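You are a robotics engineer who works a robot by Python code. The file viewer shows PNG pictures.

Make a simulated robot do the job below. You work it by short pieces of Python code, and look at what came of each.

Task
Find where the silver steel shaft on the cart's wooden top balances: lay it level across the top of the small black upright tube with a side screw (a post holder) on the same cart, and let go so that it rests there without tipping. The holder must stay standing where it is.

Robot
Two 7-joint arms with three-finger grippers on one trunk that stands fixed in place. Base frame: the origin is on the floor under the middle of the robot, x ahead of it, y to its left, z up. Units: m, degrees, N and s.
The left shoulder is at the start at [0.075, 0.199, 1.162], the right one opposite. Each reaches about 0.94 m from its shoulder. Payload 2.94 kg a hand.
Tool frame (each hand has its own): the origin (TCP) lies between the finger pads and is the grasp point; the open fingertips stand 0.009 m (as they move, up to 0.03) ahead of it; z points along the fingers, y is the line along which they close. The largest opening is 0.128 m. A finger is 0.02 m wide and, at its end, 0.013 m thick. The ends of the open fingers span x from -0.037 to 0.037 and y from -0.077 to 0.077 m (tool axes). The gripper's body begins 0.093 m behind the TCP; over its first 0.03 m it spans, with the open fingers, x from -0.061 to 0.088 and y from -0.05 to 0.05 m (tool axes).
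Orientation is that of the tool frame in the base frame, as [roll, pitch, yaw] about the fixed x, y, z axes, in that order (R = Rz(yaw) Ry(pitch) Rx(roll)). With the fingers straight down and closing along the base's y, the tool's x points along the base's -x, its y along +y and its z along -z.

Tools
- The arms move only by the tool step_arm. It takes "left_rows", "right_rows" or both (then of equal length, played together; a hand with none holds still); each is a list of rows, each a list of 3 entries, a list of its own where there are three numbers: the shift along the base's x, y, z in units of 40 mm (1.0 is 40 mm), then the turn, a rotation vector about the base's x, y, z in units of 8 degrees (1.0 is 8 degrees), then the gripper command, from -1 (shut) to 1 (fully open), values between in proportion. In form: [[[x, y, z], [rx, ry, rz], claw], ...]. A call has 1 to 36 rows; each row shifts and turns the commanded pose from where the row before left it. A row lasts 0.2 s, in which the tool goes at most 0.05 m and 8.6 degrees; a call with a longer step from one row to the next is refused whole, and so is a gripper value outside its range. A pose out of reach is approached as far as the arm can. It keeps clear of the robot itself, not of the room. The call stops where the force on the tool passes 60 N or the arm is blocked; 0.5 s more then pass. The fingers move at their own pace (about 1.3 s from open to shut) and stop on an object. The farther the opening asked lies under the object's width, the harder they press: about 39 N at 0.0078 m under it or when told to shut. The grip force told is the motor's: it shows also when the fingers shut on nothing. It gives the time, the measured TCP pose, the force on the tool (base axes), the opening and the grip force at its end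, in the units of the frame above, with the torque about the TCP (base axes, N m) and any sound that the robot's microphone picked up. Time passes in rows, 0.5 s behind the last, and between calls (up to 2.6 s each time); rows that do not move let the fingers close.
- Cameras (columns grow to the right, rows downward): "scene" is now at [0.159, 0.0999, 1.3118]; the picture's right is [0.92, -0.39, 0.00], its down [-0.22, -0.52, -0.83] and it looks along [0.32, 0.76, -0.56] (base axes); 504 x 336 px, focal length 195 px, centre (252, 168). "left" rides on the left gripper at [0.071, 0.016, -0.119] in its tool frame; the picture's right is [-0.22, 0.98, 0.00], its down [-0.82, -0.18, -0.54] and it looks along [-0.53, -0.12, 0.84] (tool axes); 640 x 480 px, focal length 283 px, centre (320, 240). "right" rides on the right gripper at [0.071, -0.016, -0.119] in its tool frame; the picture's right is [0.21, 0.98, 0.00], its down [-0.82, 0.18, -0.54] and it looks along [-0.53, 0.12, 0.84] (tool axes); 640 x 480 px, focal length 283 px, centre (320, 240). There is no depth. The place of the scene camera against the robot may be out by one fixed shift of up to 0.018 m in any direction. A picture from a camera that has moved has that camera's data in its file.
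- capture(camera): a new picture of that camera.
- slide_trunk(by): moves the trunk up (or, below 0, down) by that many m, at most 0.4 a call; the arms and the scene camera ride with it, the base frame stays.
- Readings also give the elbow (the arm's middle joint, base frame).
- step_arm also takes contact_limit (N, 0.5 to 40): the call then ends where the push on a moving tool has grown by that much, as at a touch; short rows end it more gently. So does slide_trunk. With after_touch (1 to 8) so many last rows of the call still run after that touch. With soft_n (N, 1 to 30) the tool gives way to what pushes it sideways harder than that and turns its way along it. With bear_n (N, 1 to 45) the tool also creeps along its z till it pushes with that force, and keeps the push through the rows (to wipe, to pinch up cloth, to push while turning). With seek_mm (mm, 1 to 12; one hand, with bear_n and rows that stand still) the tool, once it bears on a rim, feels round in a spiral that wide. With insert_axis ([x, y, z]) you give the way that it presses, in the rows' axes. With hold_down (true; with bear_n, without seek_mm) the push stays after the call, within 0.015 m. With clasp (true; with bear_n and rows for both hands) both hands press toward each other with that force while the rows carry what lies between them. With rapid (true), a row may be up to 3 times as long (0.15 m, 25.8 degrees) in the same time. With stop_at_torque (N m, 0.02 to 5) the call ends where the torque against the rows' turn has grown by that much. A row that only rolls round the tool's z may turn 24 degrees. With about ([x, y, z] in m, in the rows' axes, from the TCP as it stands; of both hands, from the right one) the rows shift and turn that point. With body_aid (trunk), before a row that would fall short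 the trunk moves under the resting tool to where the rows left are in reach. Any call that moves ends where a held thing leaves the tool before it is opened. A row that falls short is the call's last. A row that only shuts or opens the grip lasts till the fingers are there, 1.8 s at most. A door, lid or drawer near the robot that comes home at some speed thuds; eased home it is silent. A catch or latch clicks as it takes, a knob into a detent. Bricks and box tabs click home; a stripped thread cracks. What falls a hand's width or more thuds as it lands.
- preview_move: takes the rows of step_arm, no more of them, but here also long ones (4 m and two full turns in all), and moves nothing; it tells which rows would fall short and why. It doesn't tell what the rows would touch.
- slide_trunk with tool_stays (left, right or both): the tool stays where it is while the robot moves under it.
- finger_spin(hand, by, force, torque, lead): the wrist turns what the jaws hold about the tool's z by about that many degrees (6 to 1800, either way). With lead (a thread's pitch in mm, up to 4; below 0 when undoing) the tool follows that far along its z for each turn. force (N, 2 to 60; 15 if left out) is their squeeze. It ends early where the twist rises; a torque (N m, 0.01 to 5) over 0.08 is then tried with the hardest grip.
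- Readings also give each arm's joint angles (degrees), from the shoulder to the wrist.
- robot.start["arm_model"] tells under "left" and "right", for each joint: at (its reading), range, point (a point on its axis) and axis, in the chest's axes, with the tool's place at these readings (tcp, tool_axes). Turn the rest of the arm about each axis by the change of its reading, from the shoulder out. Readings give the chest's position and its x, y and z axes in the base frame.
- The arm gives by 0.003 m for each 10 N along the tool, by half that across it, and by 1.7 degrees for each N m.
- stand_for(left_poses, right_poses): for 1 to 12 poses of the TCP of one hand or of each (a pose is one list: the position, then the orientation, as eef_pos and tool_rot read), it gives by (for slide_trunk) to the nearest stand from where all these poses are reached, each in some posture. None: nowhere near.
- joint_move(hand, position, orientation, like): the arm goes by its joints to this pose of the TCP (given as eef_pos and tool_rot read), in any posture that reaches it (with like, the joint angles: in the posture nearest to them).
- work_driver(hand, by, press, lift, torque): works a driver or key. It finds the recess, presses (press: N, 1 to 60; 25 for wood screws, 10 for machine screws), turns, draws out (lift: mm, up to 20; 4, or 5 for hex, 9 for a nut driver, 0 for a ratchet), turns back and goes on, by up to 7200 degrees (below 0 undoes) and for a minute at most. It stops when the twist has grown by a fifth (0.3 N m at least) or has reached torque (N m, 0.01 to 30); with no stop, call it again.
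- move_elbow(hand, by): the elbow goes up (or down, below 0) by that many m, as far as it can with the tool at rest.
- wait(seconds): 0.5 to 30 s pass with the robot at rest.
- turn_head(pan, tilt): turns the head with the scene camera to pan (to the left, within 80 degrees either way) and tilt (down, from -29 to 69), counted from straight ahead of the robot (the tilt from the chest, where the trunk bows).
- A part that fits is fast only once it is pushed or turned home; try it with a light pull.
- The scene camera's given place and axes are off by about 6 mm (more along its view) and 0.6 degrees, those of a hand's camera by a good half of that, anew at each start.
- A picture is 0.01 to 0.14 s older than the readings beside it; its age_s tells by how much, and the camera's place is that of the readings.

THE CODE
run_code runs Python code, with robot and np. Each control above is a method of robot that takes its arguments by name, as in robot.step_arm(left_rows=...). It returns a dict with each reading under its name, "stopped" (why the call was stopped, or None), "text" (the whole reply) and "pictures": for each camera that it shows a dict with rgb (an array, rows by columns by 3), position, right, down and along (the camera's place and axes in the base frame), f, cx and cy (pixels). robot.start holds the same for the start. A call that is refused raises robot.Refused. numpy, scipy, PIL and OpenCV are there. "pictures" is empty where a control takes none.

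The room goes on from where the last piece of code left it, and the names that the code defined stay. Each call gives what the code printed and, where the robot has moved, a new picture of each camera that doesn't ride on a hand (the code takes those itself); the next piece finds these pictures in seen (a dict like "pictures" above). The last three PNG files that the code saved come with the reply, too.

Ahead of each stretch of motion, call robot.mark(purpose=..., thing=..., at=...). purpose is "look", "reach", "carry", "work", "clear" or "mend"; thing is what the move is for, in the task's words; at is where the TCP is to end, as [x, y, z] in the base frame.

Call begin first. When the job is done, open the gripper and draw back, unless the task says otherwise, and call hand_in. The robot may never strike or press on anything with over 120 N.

Request:
begin()

```text
The code runs in /workdir/runs/start0.
time: 0.0
left_eef_pos: [0.4072, 0.4242, 1.1601]
left_tool_rot: [180.0, 0.0, 180.0]
left_ft_force: [0.5, 0.0, -0.3]
left_torque: [0.01, -0.02, -0.01]
left_grip_width: 0.1281
left_grasp_force: 0.0
left_joint angles: [-8.9, 101.8, 70.3, 107.1, 111.0, -115.2, 30.1]
left_elbow: [0.136, 0.5478, 1.2477]
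right_eef_pos: [0.553, 0.1068, 1.1194]
right_tool_rot: [-180.0, 0.1, -180.0]
right_ft_force: [0.0, -0.1, 0.2]
right_torque: [0.0, 0.0, 0.0]
right_grip_width: 0.1279
right_grasp_force: 0.1
right_joint angles: [127.9, 35.2, -61.5, 84.3, -80.9, 106.9, -100.1]
right_elbow: [0.4637, -0.2025, 1.2576]
trunk travel left (down, up): [-0.378, 0.169]
chest position: [0.0608, -0.0002, 1.1709]
chest axes: [[0.8626, -0.0002, -0.5059], [0.0002, 1.0, 0.0], [0.5059, -0.0001, 0.8626]]
head pan, tilt: [67.3, 34.1]
at 0 s; pictures: scene
```

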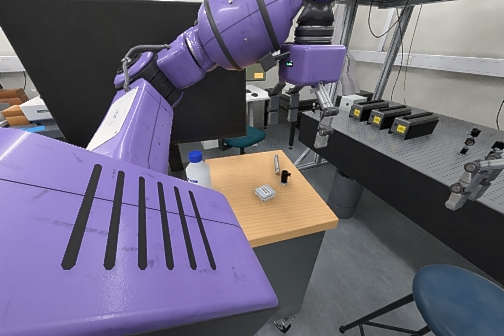

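```python
from PIL import Image
print(robot.start.keys())
print(robot.start['text'])
def save(p,name,scale=1,crop=None):
    im=Image.fromarray(p['rgb'])
    if crop: im=im.crop(crop)
    if scale!=1: im=im.resize((int(im.width*scale),int(im.height*scale)),Image.LANCZOS)
    im.save(name)
S0=robot.capture(camera='scene')['pictures']['scene']
L0=robot.capture(camera='left')['pictures']['left']
R0=robot.capture(camera='right')['pictures']['right']
for p in (S0,L0,R0): print({k:v for k,v in p.items() if k!='rgb'})
save(S0,'s.png',6,(170,120,350,260)); save(L0,'l.png',1.5); save(R0,'r.png',1.5)
print(robot.start['arm_model'])
```

```text
dict_keys(['stopped', 'text', 'time', 'left_eef_pos', 'left_tool_rot', 'left_ft_force', 'left_torque', 'left_grip_width', 'left_grasp_force', 'left_joint angles', 'left_elbow', 'right_eef_pos', 'right_tool_rot', 'right_ft_force', 'right_torque', 'right_grip_width', 'right_grasp_force', 'right_joint angles', 'right_elbow', 'trunk travel left (down, up)', 'chest position', 'chest axes', 'head pan, tilt', 'pictures', 'arm_model'])
time: 0.0
left_eef_pos: [0.4072, 0.4242, 1.1601]
left_tool_rot: [180.0, 0.0, 180.0]
left_ft_force: [0.5, 0.0, -0.3]
left_torque: [0.01, -0.02, -0.01]
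left_grip_width: 0.1281
left_grasp_force: 0.0
left_joint angles: [-8.9, 101.8, 70.3, 107.1, 111.0, -115.2, 30.1]
left_elbow: [0.136, 0.5478, 1.2477]
right_eef_pos: [0.553, 0.1068, 1.1194]
right_tool_rot: [-180.0, 0.1, -180.0]
right_ft_force: [0.0, -0.1, 0.2]
right_torque: [0.0, 0.0, 0.0]
right_grip_width: 0.1279
right_grasp_force: 0.1
right_joint angles: [127.9, 35.2, -61.5, 84.3, -80.9, 106.9, -100.1]
right_elbow: [0.4637, -0.2025, 1.2576]
trunk travel left (down, up): [-0.378, 0.169]
chest position: [0.0608, -0.0002, 1.1709]
chest axes: [[0.8626, -0.0002, -0.5059], [0.0002, 1.0, 0.0], [0.5059, -0.0001, 0.8626]]
head pan, tilt: [67.3, 34.1]
{'position': array([0.159 , 0.0999, 1.3118]), 'right': array([ 0.9223, -0.3864,  0.    ]), 'down': array([-0.2168, -0.5175, -0.8278]), 'along': array([ 0.3199,  0.7635, -0.5611]), 'f': 195.3, 'cx': 252.0, 'cy': 168.0, 'age_s': 0.034}
{'position': array([0.3382, 0.4397, 1.2784]), 'right': array([ 0.2139,  0.9769, -0.0013]), 'down': array([ 0.8219, -0.1792,  0.5409]), 'along': array([ 0.5281, -0.1167, -0.8412]), 'f': 283.2, 'cx': 320.0, 'cy': 240.0, 'age_s': 0.016}
{'position': array([0.4829, 0.0896, 1.2364]), 'right': array([-2.146e-01,  9.767e-01, -6.000e-04]), 'down': array([0.821 , 0.1806, 0.5417]), 'along': array([ 0.5292,  0.1159, -0.8406]), 'f': 283.2, 'cx': 320.0, 'cy': 240.0, 'age_s': 0.043}
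{'left': {'at': [-8.87, 101.83, 70.35, 107.13, 111.02, -115.17, 30.14], 'range': [[-66.0, 170.0], [-23.0, 147.0], [-147.0, 147.0], [2.0, 144.0], [-164.0, 164.0], [-115.0, 115.0], [-172.0, 172.0]], 'point': [[0.02, 0.1256, 0.0], [0.0167, 0.1985, 0.0003], [0.0151, 0.3053, 0.0227], [0.0264, 0.5492, 0.1022], [0.0798, 0.5279, 0.1983], [0.1848, 0.424, 0.3725], [0.2127, 0.424, 0.3251]], 'axis': [[0.0, -0.9553, -0.2955], [0.988, 0.0456, -0.1473], [0.0144, -0.9784, -0.206], [0.8789, 0.1106, -0.464], [-0.4599, 0.4549, -0.7626], [-0.4335, -0.8646, -0.2543], [-0.5058, -0.0001, 0.8626]], 'slides': [False, False, False, False, False, False, False], 'tcp': [0.3052, 0.424, 0.1672], 'tool_axes': [[-0.8626, 0.0004, -0.5058], [0.0003, 1.0, 0.0003], [0.5058, 0.0001, -0.8626]]}, 'right': {'at': [127.87, 35.16, -61.5, 84.25, -80.95, 106.91, -100.05], 'range': [[-66.0, 170.0], [-23.0, 147.0], [-147.0, 147.0], [2.0, 144.0], [-164.0, 164.0], [-115.0, 115.0], [-172.0, 172.0]], 'point': [[0.02, -0.1256, 0.0], [0.037, -0.1883, 0.0332], [0.119, -0.2017, 0.1041], [0.3079, -0.2028, 0.278], [0.3312, -0.1083, 0.3334], [0.3304, 0.1069, 0.41], [0.3583, 0.1069, 0.3626]], 'axis': [[0.0, -0.9553, 0.2955], [0.6138, -0.2333, -0.7542], [0.7509, -0.1222, 0.649], [-0.6557, -0.2553, 0.7106], [-0.0032, 0.9421, 0.3355], [-0.8488, 0.1748, -0.499], [0.5068, 0.0, -0.8621]], 'slides': [False, False, False, False, False, False, False], 'tcp': [0.4511, 0.1069, 0.2049], 'tool_axes': [[-0.8621, 0.0003, -0.5068], [0.0003, 1.0, 0.0001], [0.5068, 0.0, -0.8621]]}}
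at 0 s; pictures: s.png, l.png, r.png
```

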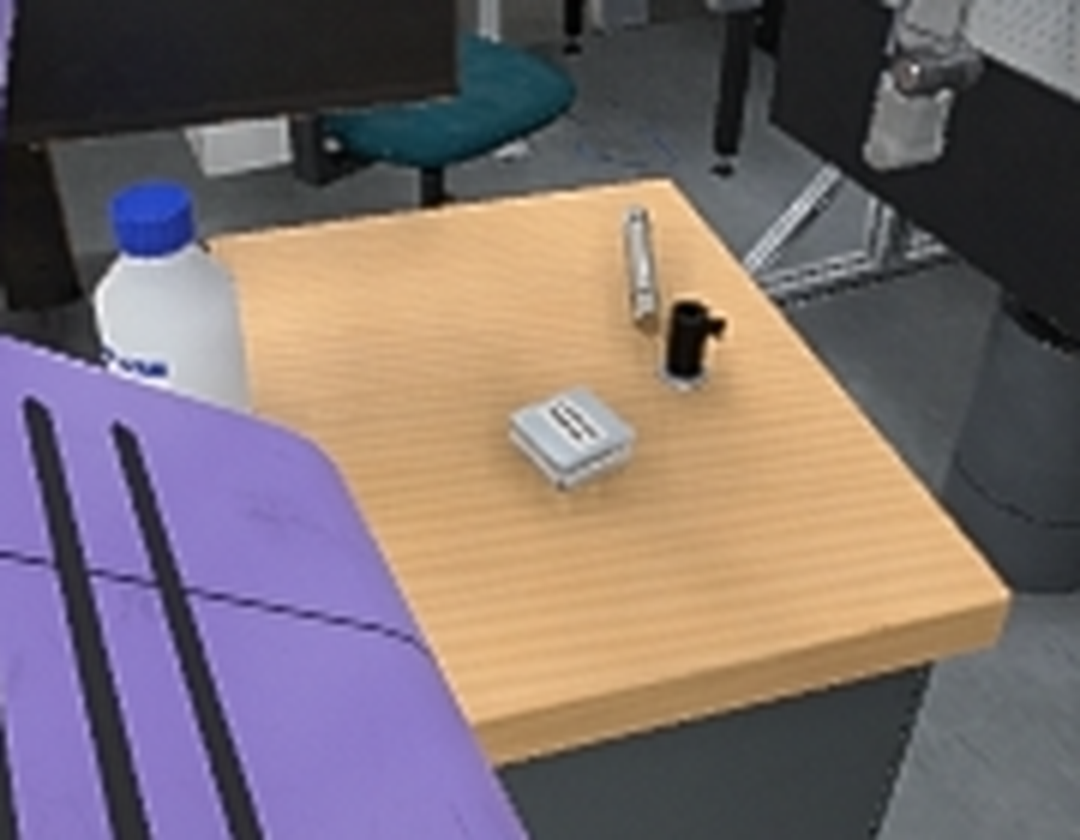

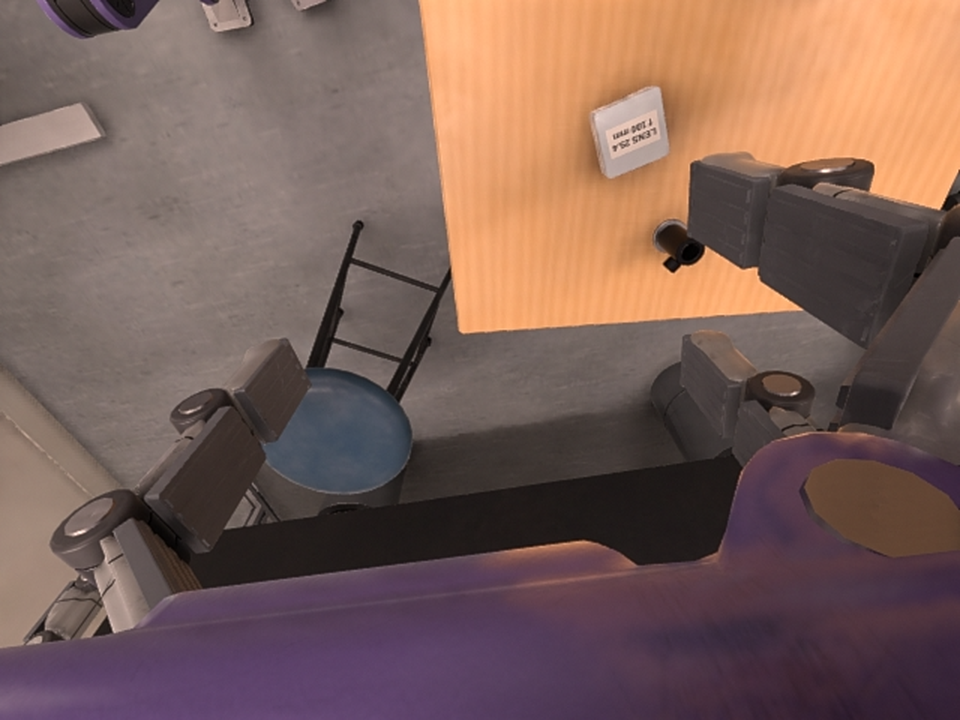

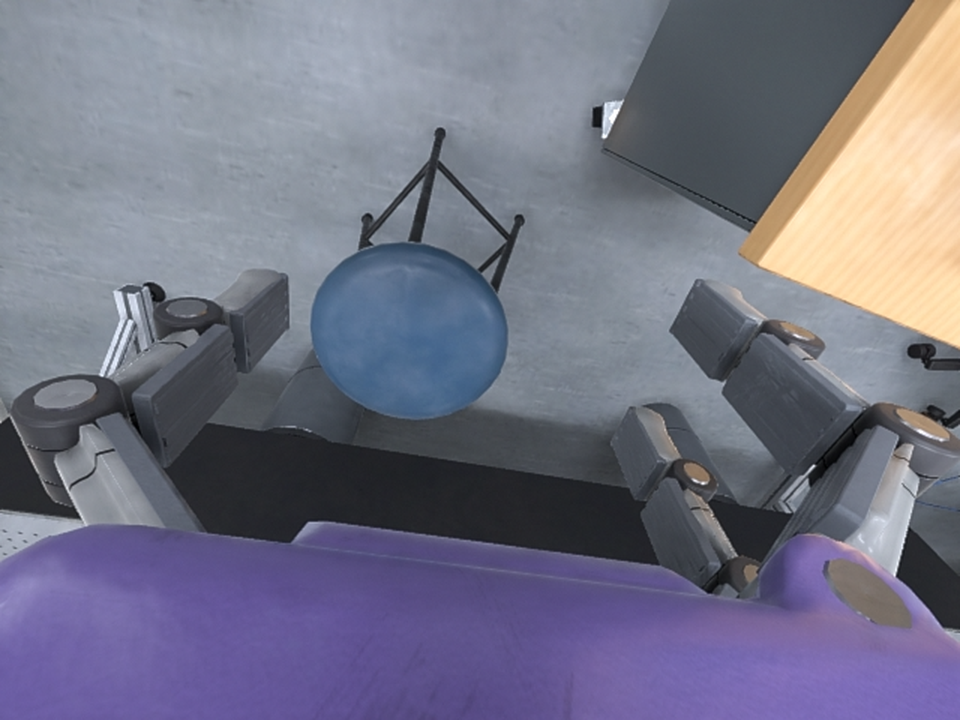

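```python
def ray(p,u,v):
    d=p['along']+p['right']*(u-p['cx'])/p['f']+p['down']*(v-p['cy'])/p['f']
    return np.array(p['position']),d/np.linalg.norm(d)
def tri(*obs):
    A=np.zeros((3,3));b=np.zeros(3)
    rs=[ray(*o) for o in obs]
    for o,d in rs:
        M=np.eye(3)-np.outer(d,d);A+=M;b+=M@o
    X=np.linalg.solve(A,b)
    return X,[float(np.linalg.norm(np.cross(X-o,d))) for o,d in rs]
def onz(p,u,v,z):
    o,d=ray(p,u,v);return o+d*(z-o[2])/d[2]
def proj(p,X):
    d=np.array(X)-p['position'];return np.array([p['cx']+p['f']*(d@p['right'])/(d@p['along']),p['cy']+p['f']*(d@p['down'])/(d@p['along'])])
np.set_printoptions(precision=4,suppress=True)
s=lambda x,y:(S0,170+x/6,120+y/6)
l=lambda x,y:(L0,x/1.5,y/1.5)
r=lambda x,y:(R0,x/1.5,y/1.5)
print('corner',tri(s(1010,594),l(461,333),r(757,264)))
print('holder top',tri(s(688,308),l(689,253)))
print('holder base',tri(s(684,376),l(670,237)))
print('lens',tri(s(572,420),l(634,136)))
for z in (0.78,0.8,0.82,0.85):
    print(z,onz(*s(636,210),z),onz(*s(646,320),z))
save(S0,'s.png',16,(255,142,310,198)); save(L0,'l.png',8,(410,120,510,200))
```

```text
corner (array([0.5614, 0.3702, 0.8536]), [0.005368406840615254, 0.0036787899983253053, 0.0028499317544444167])
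holder top (array([0.5038, 0.6016, 0.8932]), [0.0023484295105806996, 0.0023484295105808766])
holder base (array([0.5082, 0.6055, 0.835 ]), [0.0013577213824334457, 0.0013577213824336133])
lens (array([0.4014, 0.5602, 0.8684]), [0.0005873860212540042, 0.0005873860212538806])
0.78 [0.6295 0.8886 0.78  ] [0.5555 0.7364 0.78  ]
0.8 [0.6118 0.859  0.8   ] [0.5406 0.7124 0.8   ]
0.82 [0.5941 0.8293 0.82  ] [0.5257 0.6885 0.82  ]
0.85 [0.5676 0.7848 0.85  ] [0.5033 0.6526 0.85  ]
at 0 s; pictures: s.png, l.png
```

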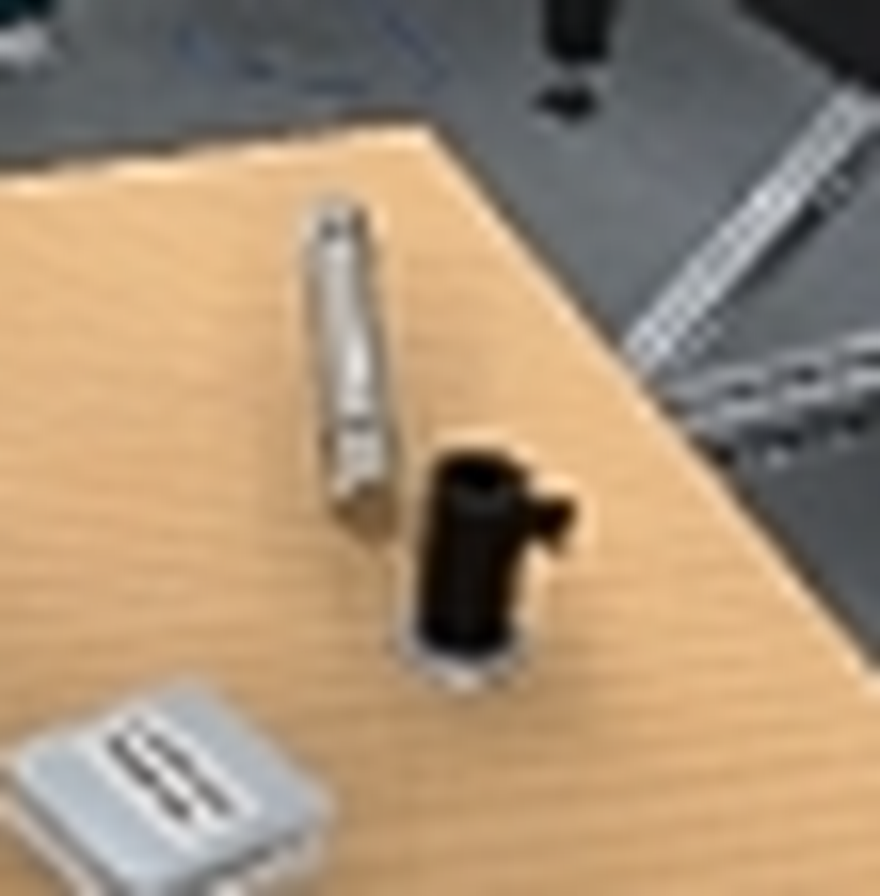

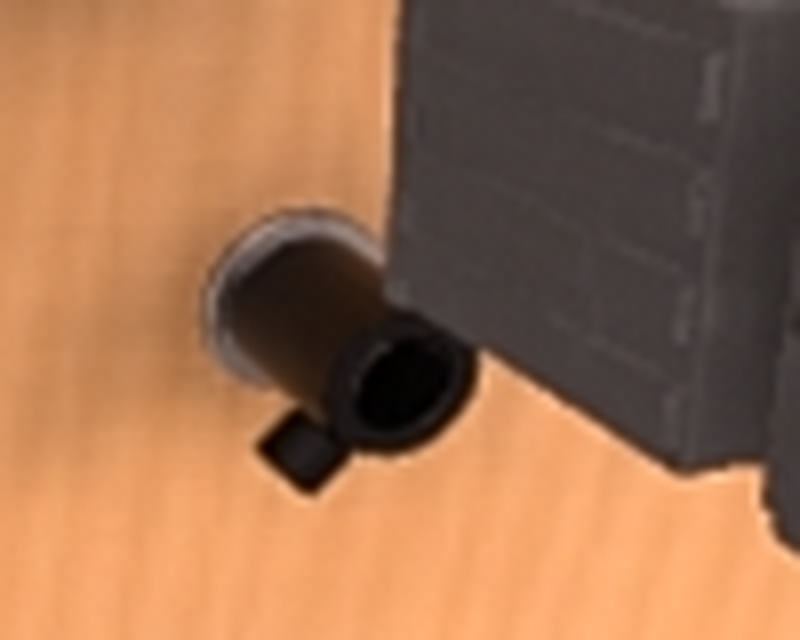

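```python
from scipy.spatial.transform import Rotation as Rot
def Rm(e): return Rot.from_euler('xyz',e,degrees=True)
def down(yaw): return [180,0,((180+yaw)+180)%360-180]
for z in (0.865,0.93,1.0,1.05):
    o=robot.stand_for(left_poses=[[0.54,0.72,z]+down(64)])
    print(z,o['text'])
o=robot.stand_for(left_poses=[[0.55,0.75,0.865]+down(64),[0.55,0.75,0.95]+down(64),[0.505,0.60,0.93]+down(64),[0.50,0.66,1.0]+down(64)])
print(o['text'])
```

```text
0.865 by: None
0.93 by: None
1.0 by: None
1.05 by: None
by: None
at 0 s; pictures: scene
```

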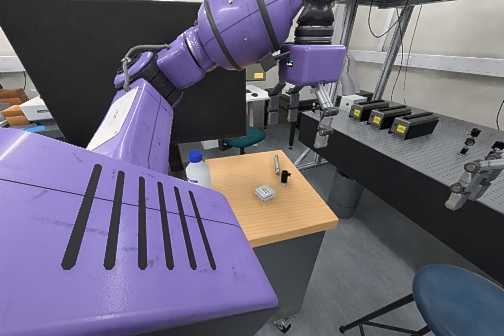

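```python
def ori(yaw,tilt=0,side=0):
    # tilt: fingers lean outward along shaft; side: about the shaft axis
    R=Rm(down(yaw))*Rot.from_euler('y',-tilt,degrees=True)*Rot.from_euler('x',side,degrees=True)
    return R
print(ori(64,10).as_matrix())
for P in ([0.505,0.603,0.92],[0.505,0.66,0.875],[0.515,0.68,0.875],[0.522,0.695,0.875],[0.53,0.71,0.875],[0.54,0.73,0.875]):
    out=[]
    for yaw,t in ((64,0),(64,3),(64,6),(64,10),(64,20),(-116,0)):
        o=robot.stand_for(left_poses=[P+list(ori(yaw,t).as_euler('xyz',degrees=True))])
        out.append(o['text'])
    print(P,out)
```

```text
[[-0.4317 -0.8988  0.0761]
 [-0.8851  0.4384  0.1561]
 [-0.1736  0.     -0.9848]]
[0.505, 0.603, 0.92] ['by: 0.0', 'by: 0.0', 'by: 0.0', 'by: 0.0', 'by: 0.0', 'by: 0.0']
[0.505, 0.66, 0.875] ['by: -0.1', 'by: -0.1', 'by: -0.1', 'by: -0.1', 'by: 0.0', 'by: -0.1']
[0.515, 0.68, 0.875] ['by: -0.1', 'by: -0.1', 'by: -0.1', 'by: -0.1', 'by: -0.1', 'by: -0.1']
[0.522, 0.695, 0.875] ['by: -0.1', 'by: -0.1', 'by: -0.1', 'by: -0.1', 'by: -0.1', 'by: -0.1']
[0.53, 0.71, 0.875] ['by: None', 'by: -0.1', 'by: -0.1', 'by: -0.1', 'by: -0.1', 'by: None']
[0.54, 0.73, 0.875] ['by: None', 'by: None', 'by: None', 'by: -0.1', 'by: -0.1', 'by: None']
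at 0 s; pictures: scene
```

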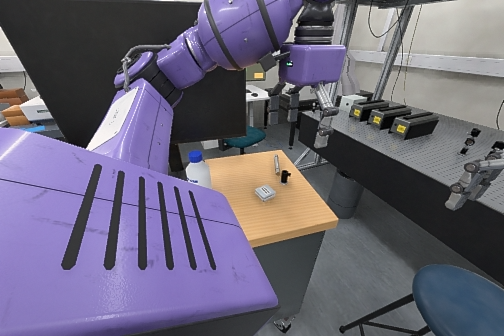

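```python
cur=robot.start
def rows_to(p0,R0,p1,R1,g0,g1,n=None,smooth=True,vmax=0.04,wmax=7.5):
    p0=np.array(p0,float);p1=np.array(p1,float)
    rv=(R1*R0.inv()).as_rotvec(degrees=True)
    k=1.5 if smooth else 1
    if n is None: n=max(2,int(np.ceil(max(k*np.linalg.norm(p1-p0)/vmax,k*np.linalg.norm(rv)/wmax))))
    t=np.linspace(0,1,n+1); sfun=3*t**2-2*t**3 if smooth else t
    return [[list(map(float,(p1-p0)*(sfun[i+1]-sfun[i])/0.04)),list(map(float,rv*(sfun[i+1]-sfun[i])/8)),float(g0+(g1-g0)*t[i+1])] for i in range(n)]
for P in ([0.505,0.66,0.875],[0.522,0.695,0.875],[0.53,0.71,0.875],[0.54,0.73,0.875],[0.55,0.75,0.875]):
    o=robot.preview_move(left_rows=rows_to(cur['left_eef_pos'],Rm(cur['left_tool_rot']),P,ori(64),1,1))
    print(P,o['text'])
```

```text
[0.505, 0.66, 0.875] every row is in reach
[0.522, 0.695, 0.875] every row is in reach
[0.53, 0.71, 0.875] left hand would fall short: row 16 (row 16: joint 1, 5 at its end (1 is at the shoulder); short by 0.005 m and 1.0 degrees; another posture of the arm reaches the last pose; with body_aid the robot looks for a place from which the rows are in reach)
[0.54, 0.73, 0.875] left hand would fall short: row 15, 16 (row 15: joint 1, 5 at its end (1 is at the shoulder); short by 0.011 m and 1.0 degrees; another posture of the arm reaches the last pose; with body_aid the robot looks for a place from which the rows are in reach)
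[0.55, 0.75, 0.875] left hand would fall short: row 15, 16, 17 (row 15: joint 1, 5 at its end (1 is at the shoulder); short by 0.019 m and 3.0 degrees; no clear posture reaches the last pose from here; it does with the tool turned by [27.0, -13.0, 0.0] degrees about the base axes; with body_aid the robot looks for a place from which the rows are in reach)
at 0 s; pictures: scene
```

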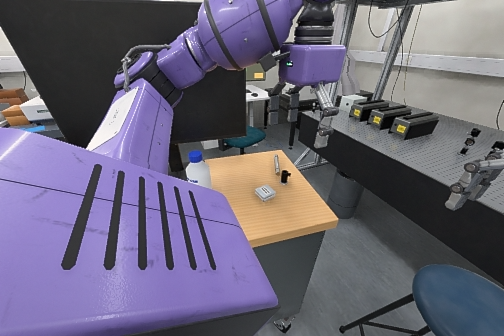

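```python
from scipy.optimize import least_squares
AM=robot.start['arm_model']['left']
def fk(q,chest=None):
    if chest is None: chest=(np.array(cur['chest position']),np.array(cur['chest axes']).T)
    T=np.eye(4);pts=[]
    for i in range(7):
        p=np.array(AM['point'][i]);a=np.array(AM['axis'][i]);a/=np.linalg.norm(a)
        pts.append(T[:3,:3]@p+T[:3,3])
        R=Rot.from_rotvec(a*np.radians(q[i]-AM['at'][i])).as_matrix()
        Ti=np.eye(4);Ti[:3,:3]=R;Ti[:3,3]=p-R@p
        T=T@Ti
    P=T[:3,:3]@np.array(AM['tcp'])+T[:3,3];Rt=T[:3,:3]@np.array(AM['tool_axes']).T
    c,C=chest
    return c+C@P,C@Rt,[c+C@p for p in pts]
print(fk(AM['at']))
rng=np.array(AM['range'])
def ik(P,R,q0,chest=None,w=0.0):
    def f(q):
        p,Rt,_=fk(q,chest)
        return np.r_[(p-P)*100,(Rot.from_matrix(Rt)*R.inv()).as_rotvec()*30,w*(q-q0)]
    r=least_squares(f,np.clip(q0,rng[:,0]+.1,rng[:,1]-.1),bounds=(rng[:,0],rng[:,1]))
    return r.x,np.linalg.norm(r.fun[:6])
rs=np.random.default_rng(0)
for i in range(25):
    q,e=ik(np.array([0.53,0.71,0.875]),ori(64),rs.uniform(rng[:,0],rng[:,1]))
    if e<0.01: print(q.round(0),fk(q)[2][3])
```

```text
(array([0.4087, 0.4237, 1.1607]), array([[-1.    ,  0.0006, -0.0001],
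       [ 0.0006,  1.    ,  0.0001],
       [ 0.0001,  0.0001, -1.    ]]), [array([0.0781, 0.1254, 1.1608]), array([0.0754, 0.1983, 1.1627]), array([0.0854, 0.3051, 1.1828]), array([0.1354, 0.549 , 1.2457]), array([0.2301, 0.5277, 1.3016]), array([0.4087, 0.4237, 1.3987]), array([0.4088, 0.4237, 1.3437])])
[  61.   64.   31.   44. -153.  106. -156.] [0.2858 0.4875 1.0451]
[ 112.   56.  128.   44. -107.  -77.   -9.] [0.4061 0.4031 1.1784]
[101.  51. 108.  45. -80. -89. -10.] [0.4076 0.3959 1.1256]
[  59.   85.  -23.   44.  -96.   88. -143.] [0.2465 0.5279 1.127 ]
[  58.   84.  -22.   44.  -97.   88. -143.] [0.2465 0.5277 1.1255]
[  97.   93. -101.   45.  -55.   71. -148.] [0.2687 0.5176 1.2048]
[  74.   92.  -61.   44.  -73.   78. -144.] [0.2529 0.527  1.172 ]
[112.  56. 127.  44.  74.  78. 171.] [0.4063 0.4027 1.1764]
[  85.   50.   80.   45.  -43. -103.   -2.] [0.3771 0.4138 1.0609]
[107.  54. 119.  44.  85.  82. 170.] [0.4092 0.398  1.1549]
[111.  56. 126.  44.  76.  79. 170.] [0.4072 0.4016 1.1724]
[ 107.   92. -118.   45.  133.  -68.   30.] [0.2776 0.5115 1.2167]
[ 56.  81. -10.  44.  74. -92.  36.] [0.2482 0.5246 1.1075]
[114.  58. 132.  44.  68.  75. 172.] [0.4033 0.4065 1.1877]
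[114.  58. 132.  44.  69.  75. 171.] [0.4036 0.4061 1.1865]
at 0 s; pictures: none, as the robot has not moved
```

```python
P1=np.array([0.505,0.655,0.975])
q,e=ik(P1,ori(64),np.array([65,92,-40,50,100,-85,35.]),w=0.001);print(q,e,fk(q)[2][3])
q0=np.array(AM['at'])
for t in np.linspace(0,1,6):
    p,_,pts=fk(q0+(q-q0)*t);print(p,pts[3])
robot.mark(purpose='reach',thing='silver steel shaft',at=list(P1))
cur=robot.joint_move(hand='left',position=list(P1),orientation=down(64),like=list(map(float,q)))
print(cur['text'])
L1=robot.capture(camera='left')['pictures']['left'];save(L1,'l.png',2)
```

```text
[ 60.4803 105.9014 -41.2555  68.0573 107.3915 -83.8774  49.1686] 0.00017613349242640833 [0.1887 0.5405 1.2395]
[0.4087 0.4237 1.1607] [0.1354 0.549  1.2457]
[0.4495 0.4441 1.1211] [0.151  0.5479 1.2389]
[0.4833 0.4763 1.0794] [0.1648 0.546  1.2354]
[0.5062 0.5222 1.0386] [0.1761 0.5439 1.2348]
[0.5145 0.5824 1.0025] [0.1842 0.5419 1.2365]
[0.505 0.655 0.975] [0.1887 0.5405 1.2395]
time: 3.7
left_eef_pos: [0.5048, 0.6551, 0.9738]
left_tool_rot: [179.9, 0.1, -116.1]
left_ft_force: [0.3, 0.6, 0.8]
left_torque: [0.01, 0.02, -0.03]
left_grip_width: 0.1281
left_grasp_force: 0.0
left_joint angles: [55.2, 105.2, -34.8, 67.9, 106.2, -84.7, 49.4]
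left_elbow: [0.1883, 0.5432, 1.2319]
right_eef_pos: [0.553, 0.1067, 1.1194]
right_tool_rot: [-180.0, 0.1, -180.0]
right_ft_force: [0.2, -0.3, -0.1]
right_torque: [-0.01, -0.02, 0.0]
right_grip_width: 0.1279
right_grasp_force: 0.1
right_joint angles: [127.9, 35.2, -61.5, 84.3, -80.9, 106.9, -100.0]
right_elbow: [0.4637, -0.2025, 1.2576]
trunk travel left (down, up): [-0.378, 0.169]
chest position: [0.0608, -0.0003, 1.1709]
chest axes: [[0.8626, 0.0, -0.5058], [0.0, 1.0, 0.0001], [0.5058, -0.0001, 0.8626]]
head pan, tilt: [67.3, 34.1]
at 4 s; pictures: scene, l.png
```

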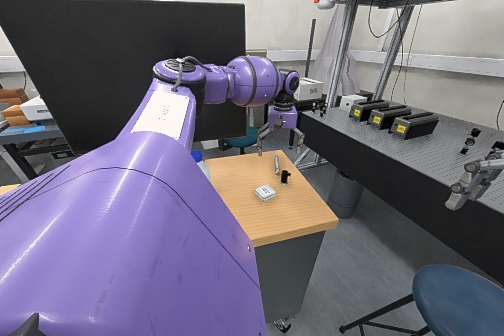

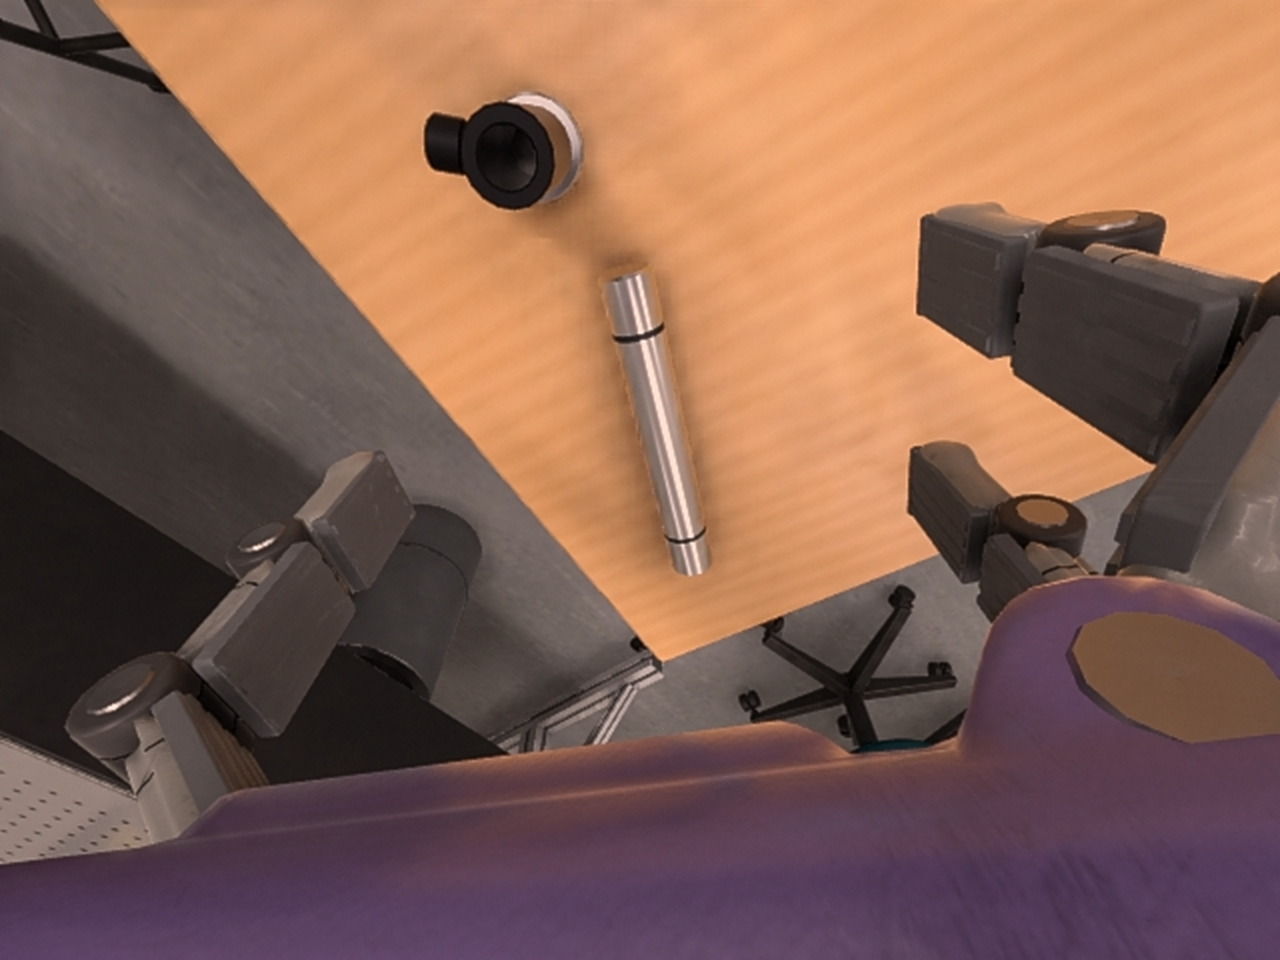

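```python
def avgcap(cam,n=8):
    os_=[robot.capture(camera=cam) for _ in range(n)]
    p=dict(os_[0]['pictures'][cam]);p['rgb']=np.mean([o['pictures'][cam]['rgb'] for o in os_],0).round().astype(np.uint8)
    return p,os_
L1,os_=avgcap('left')
print(os_[0].keys());print(os_[0]['text']);print(os_[1]['text'])
print({k:v for k,v in L1.items() if k!='rgb'})
save(L1,'a.png',10,(200,35,300,115));save(L1,'b.png',6,(280,120,380,300))
```

```text
dict_keys(['stopped', 'text', 'taken', 'pictures'])
taken
taken
{'position': array([0.4585, 0.5972, 1.0927]), 'right': array([-0.7829,  0.6221,  0.002 ]), 'down': array([0.5241, 0.6579, 0.541 ]), 'along': array([ 0.3353,  0.4246, -0.841 ]), 'f': 283.2, 'cx': 320.0, 'cy': 240.0, 'age_s': 0.038}
at 4 s; pictures: a.png, b.png
```

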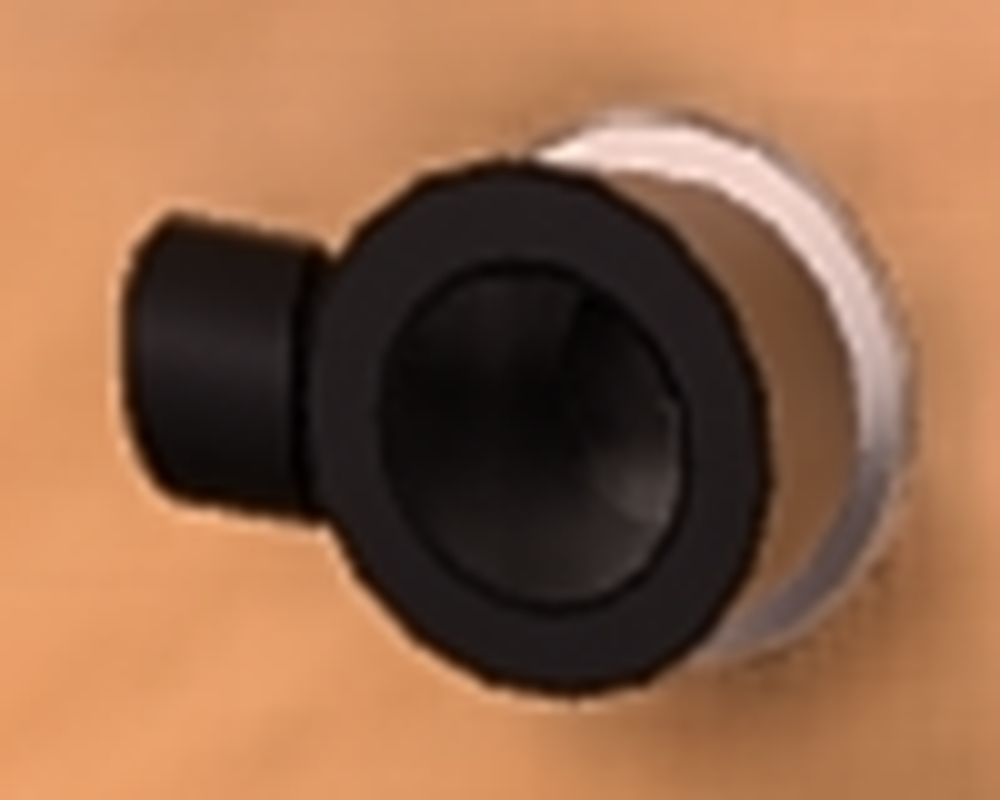

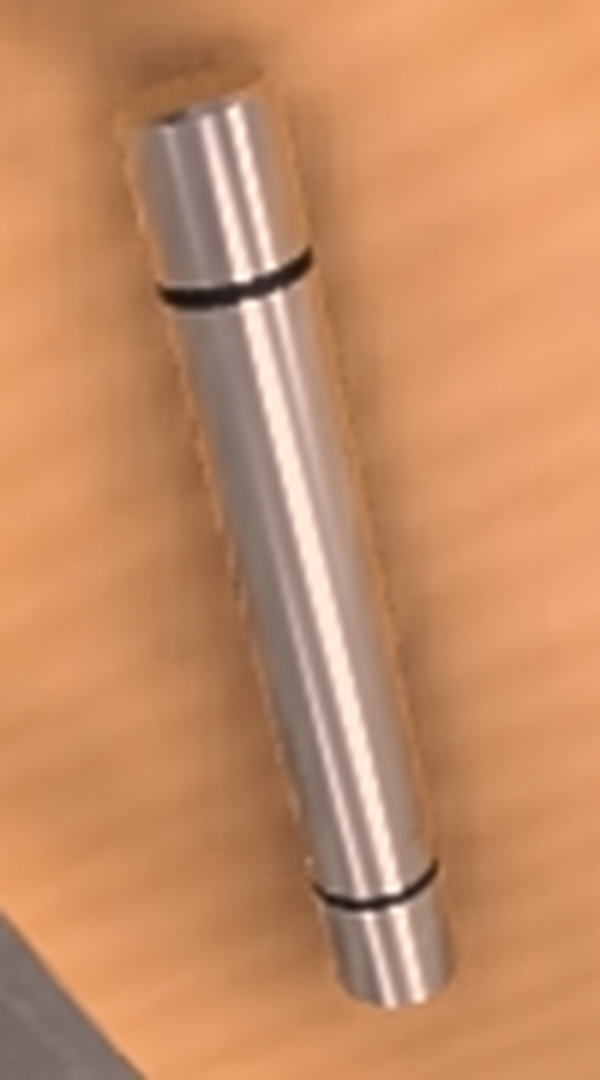

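```python
a=lambda x,y:(L1,200+x/10,35+y/10)
b=lambda x,y:(L1,280+x/6,120+y/6)
l8=lambda x,y:(L0,410+x/8,120+y/8)
s16=lambda x,y:(S0,255+x/16,142+y/16)
print('top',tri(a(537,432),l8(402,383)),tri(a(537,432),l8(402,383),s16(478,478)))
print('base',tri(a(675,385),l8(295,300)))
print('far corner',tri((L1,332,330.5),s16(425,125)))
print('corner',tri(l(461,333),r(757,264)))
for z in (0.885,0.89,0.895,0.9):
    pts=np.array([onz(*a(*u),z) for u in [(500,160),(772,450),(580,698),(312,400),(690,235),(380,600),(720,625),(370,215)]])
    A=np.c_[2*pts[:,:2],np.ones(len(pts))];c=np.linalg.lstsq(A,(pts[:,:2]**2).sum(1),rcond=None)[0]
    print(z,c[:2],np.sqrt(c[2]+c[:2]@c[:2]))
print('ring1',tri(b(237,268),s16(356,432)))
print('ring2',tri(b(376,872),s16(336,240)))
for z in (0.84,0.845,0.85,0.855):
    r1=[onz(*b(160,290),z),onz(*b(313,250),z)];r2=[onz(*b(314,884),z),onz(*b(438,862),z)]
    c1=np.mean(r1,0);c2=np.mean(r2,0)
    print(z,c1,c2,np.linalg.norm(r1[0]-r1[1]),np.linalg.norm(r2[0]-r2[1]),np.linalg.norm(c1-c2),np.degrees(np.arctan2(*(c2-c1)[1::-1])))
# table edge
for z in (0.83,0.835,0.84,0.845,0.85):
    print(z,onz(*l(461,333),z),onz(*l(800,310),z),onz(L1,48,0,z),onz(L1,332,330.5,z))
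```

```text
top (array([0.4879, 0.5842, 0.9348]), [0.0007411220944511366, 0.0007411220944509673]) (array([0.4935, 0.5867, 0.9094]), [0.00489881597872346, 0.008438625105350244, 0.0055976786744290855])
base (array([0.4879, 0.584 , 0.8911]), [0.0006819043297357682, 0.0006819043297358144])
far corner (array([0.652 , 0.8717, 0.8157]), [0.0012388507979785635, 0.0012388507979783667])
corner (array([0.5623, 0.3684, 0.8587]), [0.0005177003165188915, 0.0005177003165184651])
0.885 [0.498  0.5802] 0.014879305607573291
0.89 [0.4971 0.5806] 0.014521113368591628
0.895 [0.4961 0.581 ] 0.014162921129621106
0.9 [0.4952 0.5814] 0.013804728890614336
ring1 (array([0.5018, 0.6538, 0.8709]), [0.0012873118897511891, 0.0012873118897511904])
ring2 (array([0.5517, 0.7548, 0.8593]), [0.0010479804593208743, 0.0010479804593207394])
0.84 [0.5094 0.6611 0.84  ] [0.5606 0.7674 0.84  ] 0.023921899976126478 0.023633146383228307 0.11795819005546018 64.30566443662691
0.845 [0.5084 0.6599 0.845 ] [0.5586 0.764  0.845 ] 0.02344857389824503 0.023165533672835994 0.115624232990651 64.30566443662688
0.85 [0.5074 0.6586 0.85  ] [0.5565 0.7607 0.85  ] 0.022975247820363646 0.022697920962443635 0.11329027592584155 64.30566443662686
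0.855 [0.5064 0.6573 0.855 ] [0.5545 0.7573 0.855 ] 0.022501921742482205 0.02223030825205132 0.11095631886103231 64.30566443662687
0.83 [0.577  0.3634 0.83  ] [0.6315 0.7566 0.83  ] [0.5883 0.4498 0.83  ] [0.6432 0.8572 0.83  ]
0.835 [0.5744 0.3642 0.835 ] [0.6282 0.7531 0.835 ] [0.5858 0.4526 0.835 ] [0.6397 0.8523 0.835 ]
0.84 [0.5717 0.3651 0.84  ] [0.6249 0.7496 0.84  ] [0.5834 0.4554 0.84  ] [0.6361 0.8473 0.84  ]
0.845 [0.569  0.3659 0.845 ] [0.6217 0.746  0.845 ] [0.5809 0.4582 0.845 ] [0.6326 0.8424 0.845 ]
0.85 [0.5664 0.3668 0.85  ] [0.6184 0.7425 0.85  ] [0.5784 0.461  0.85  ] [0.6291 0.8374 0.85  ]
at 4 s; pictures: none, as the robot has not moved
```

```python
S1,_=avgcap('scene');R0,_=avgcap('right')
print({k:v for k,v in S1.items() if k!='rgb'})
save(S1,'a.png',10,(230,110,345,250));save(R0,'b.png',8,(480,140,640,300));save(L0,'c.png',5,(270,30,500,240))
```

```text
{'position': array([0.159 , 0.0998, 1.3118]), 'right': array([ 0.9224, -0.3862,  0.    ]), 'down': array([-0.2167, -0.5175, -0.8278]), 'along': array([ 0.3197,  0.7636, -0.561 ]), 'f': 195.3, 'cx': 252.0, 'cy': 168.0, 'age_s': 0.023}
at 4 s; pictures: a.png, b.png, c.png
```

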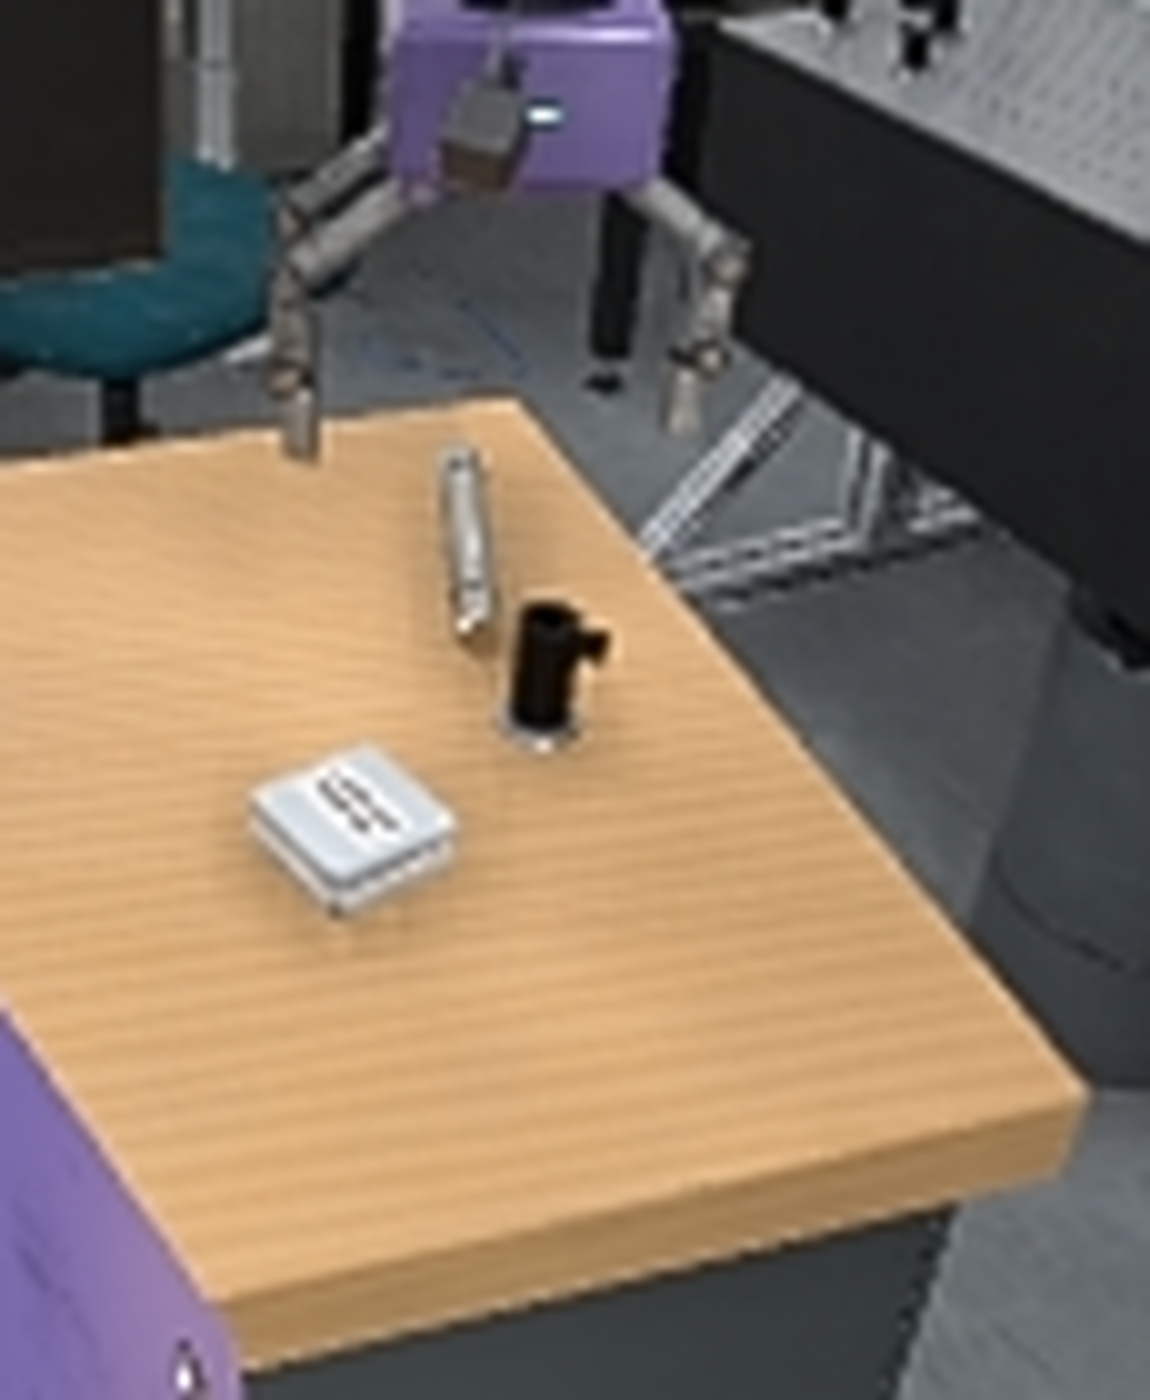

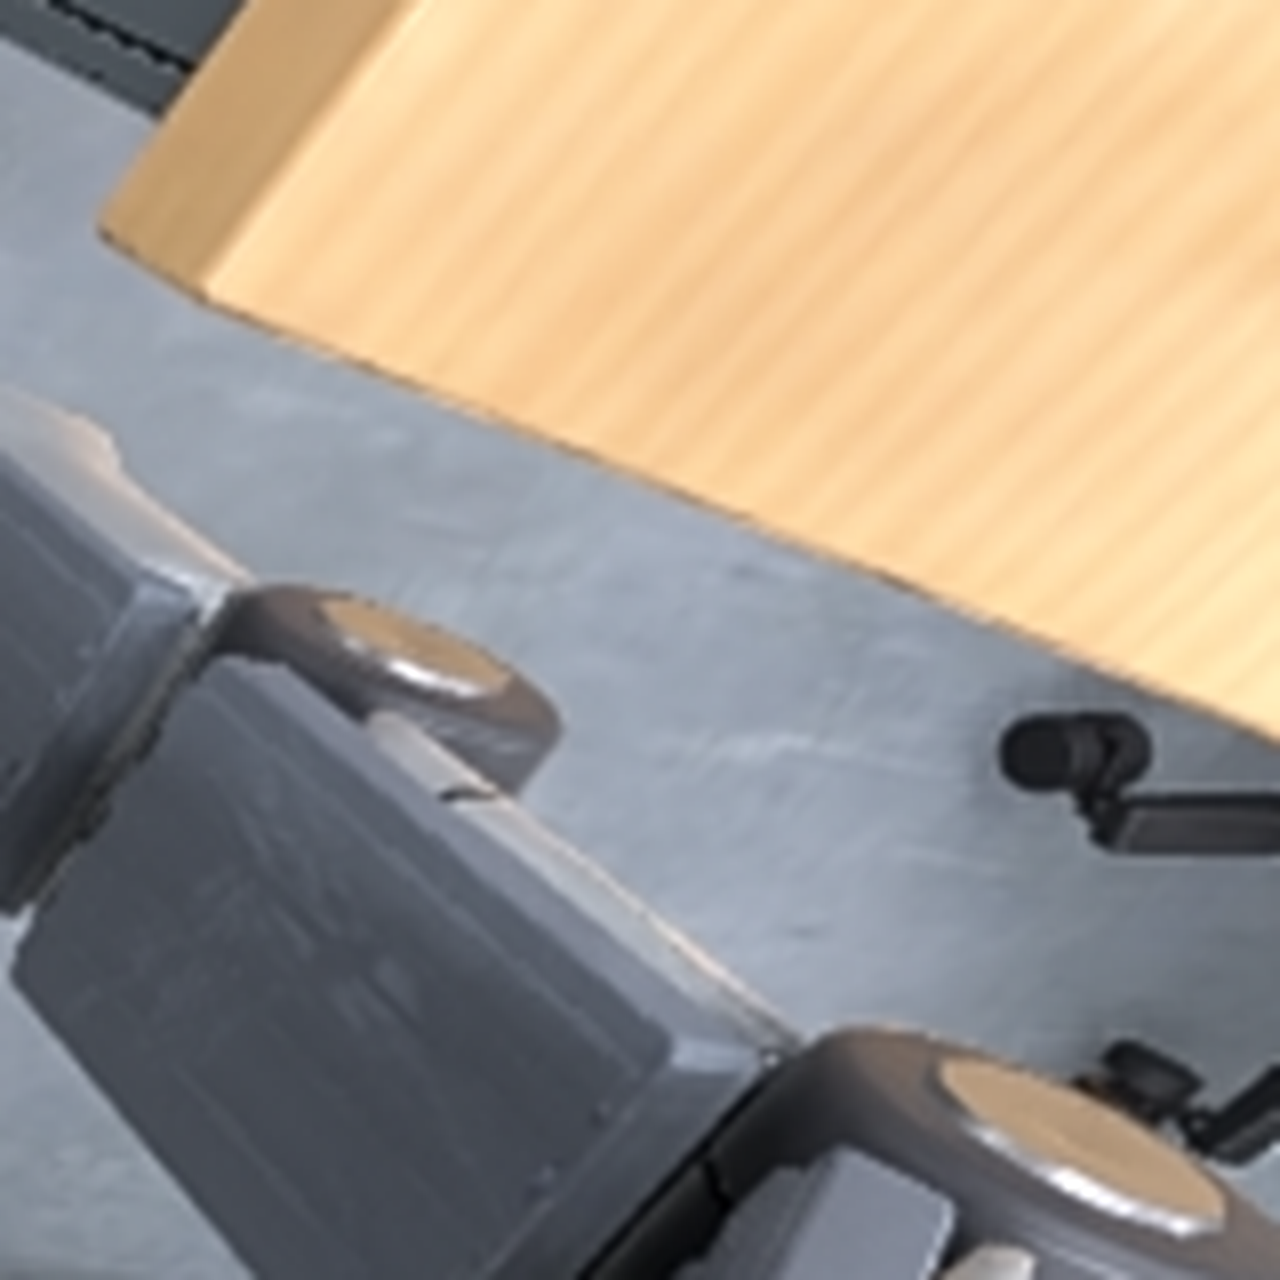

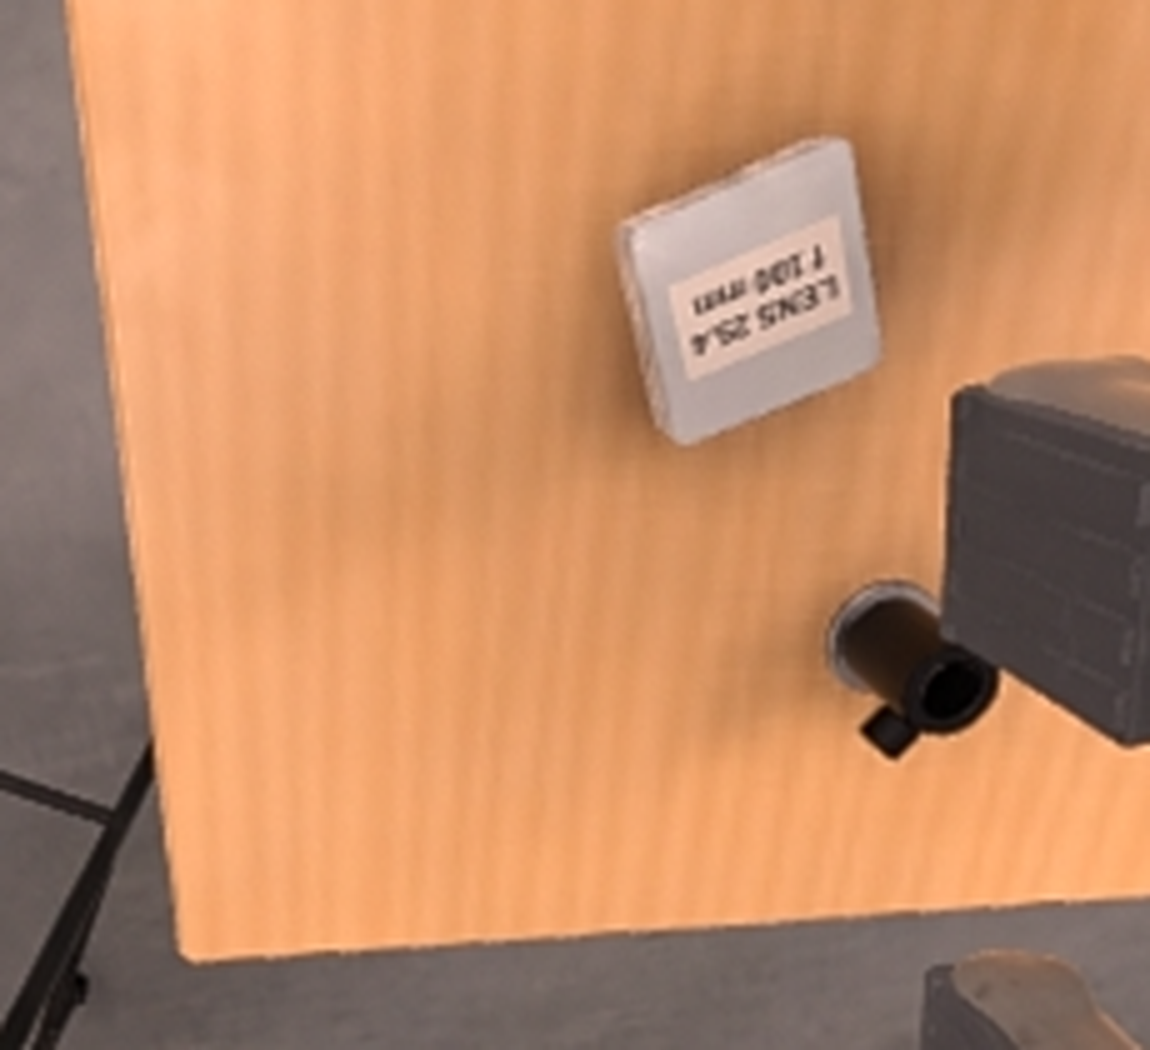

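```python
from scipy.ndimage import map_coordinates,gaussian_filter
def edge(p,A,B,n=40,w=5,chan=None):
    im=p['rgb'].astype(float); g=im[...,0] if chan is None else chan(im)
    g=gaussian_filter(g,0.7)
    A=np.array(A,float);B=np.array(B,float);d=(B-A)/np.linalg.norm(B-A);nn=np.array([-d[1],d[0]])
    out=[];ts=np.arange(-w,w+.01,0.1)
    for t in np.linspace(0,1,n):
        c=A+(B-A)*t
        v=np.mean([map_coordinates(g,[(c+k*d)[1]+nn[1]*ts-.5,(c+k*d)[0]+nn[0]*ts-.5],order=3,mode='nearest') for k in (-1,0,1)],0)
        i=np.argmax(np.abs(np.gradient(v)));out.append(c+nn*ts[i])
    return np.array(out)
def bow(E):
    c=E.mean(0);U,S_,V=np.linalg.svd(E-c);x=(E-c)@V[0];y=(E-c)@V[1];k=np.polyfit(x,y,2)
    return k[0]*(np.ptp(x)/2)**2*V[1],np.std(y-np.polyval(k,x))
E={}
E['L0a']=edge(L0,(281,4),(306,215));E['L0b']=edge(L0,(312,222),(528,207))
E['L1b']=edge(L1,(52,5),(312,309));E['L1c']=edge(L1,(340,327),(465,279))
E['R0t']=edge(R0,(140,283),(425,320),w=6);E['R0b']=edge(R0,(510,179),(636,230));E['R0a']=edge(R0,(508,173),(636,5),w=6)
E['S1b']=edge(S1,(283,152),(336,216),w=3);E['S1a']=edge(S1,(335,220),(254,240),w=3);E['S1c']=edge(S1,(279,150),(212,159),w=3)
E['S1p']=edge(S1,(30,2),(243,4),w=4)
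for k,v in E.items(): print(k,bow(v))
```

```text
L0a (array([ 0.1034, -0.0125]), np.float64(0.1629848088883116))
L0b (array([-0.0073, -0.1054]), np.float64(0.14548365818037112))
L1b (array([-0.0751,  0.0645]), np.float64(0.1867557395130656))
L1c (array([-0.0255, -0.0652]), np.float64(0.07159759619461337))
R0t (array([ 0.0755, -0.4698]), np.float64(1.3603831056615916))
R0b (array([-0.1055,  0.2555]), np.float64(0.4035701447670087))
R0a (array([0.1264, 0.0937]), np.float64(0.13274219168585005))
S1b (array([ 0.0436, -0.0362]), np.float64(0.0520247230962943))
S1a (array([-0.0234, -0.101 ]), np.float64(0.07361460163004102))
S1c (array([-0.0092, -0.0723]), np.float64(0.48901533633405936))
S1p (array([-0.0057,  2.1265]), np.float64(0.8833656698612395))
at 4 s; pictures: none, as the robot has not moved
```

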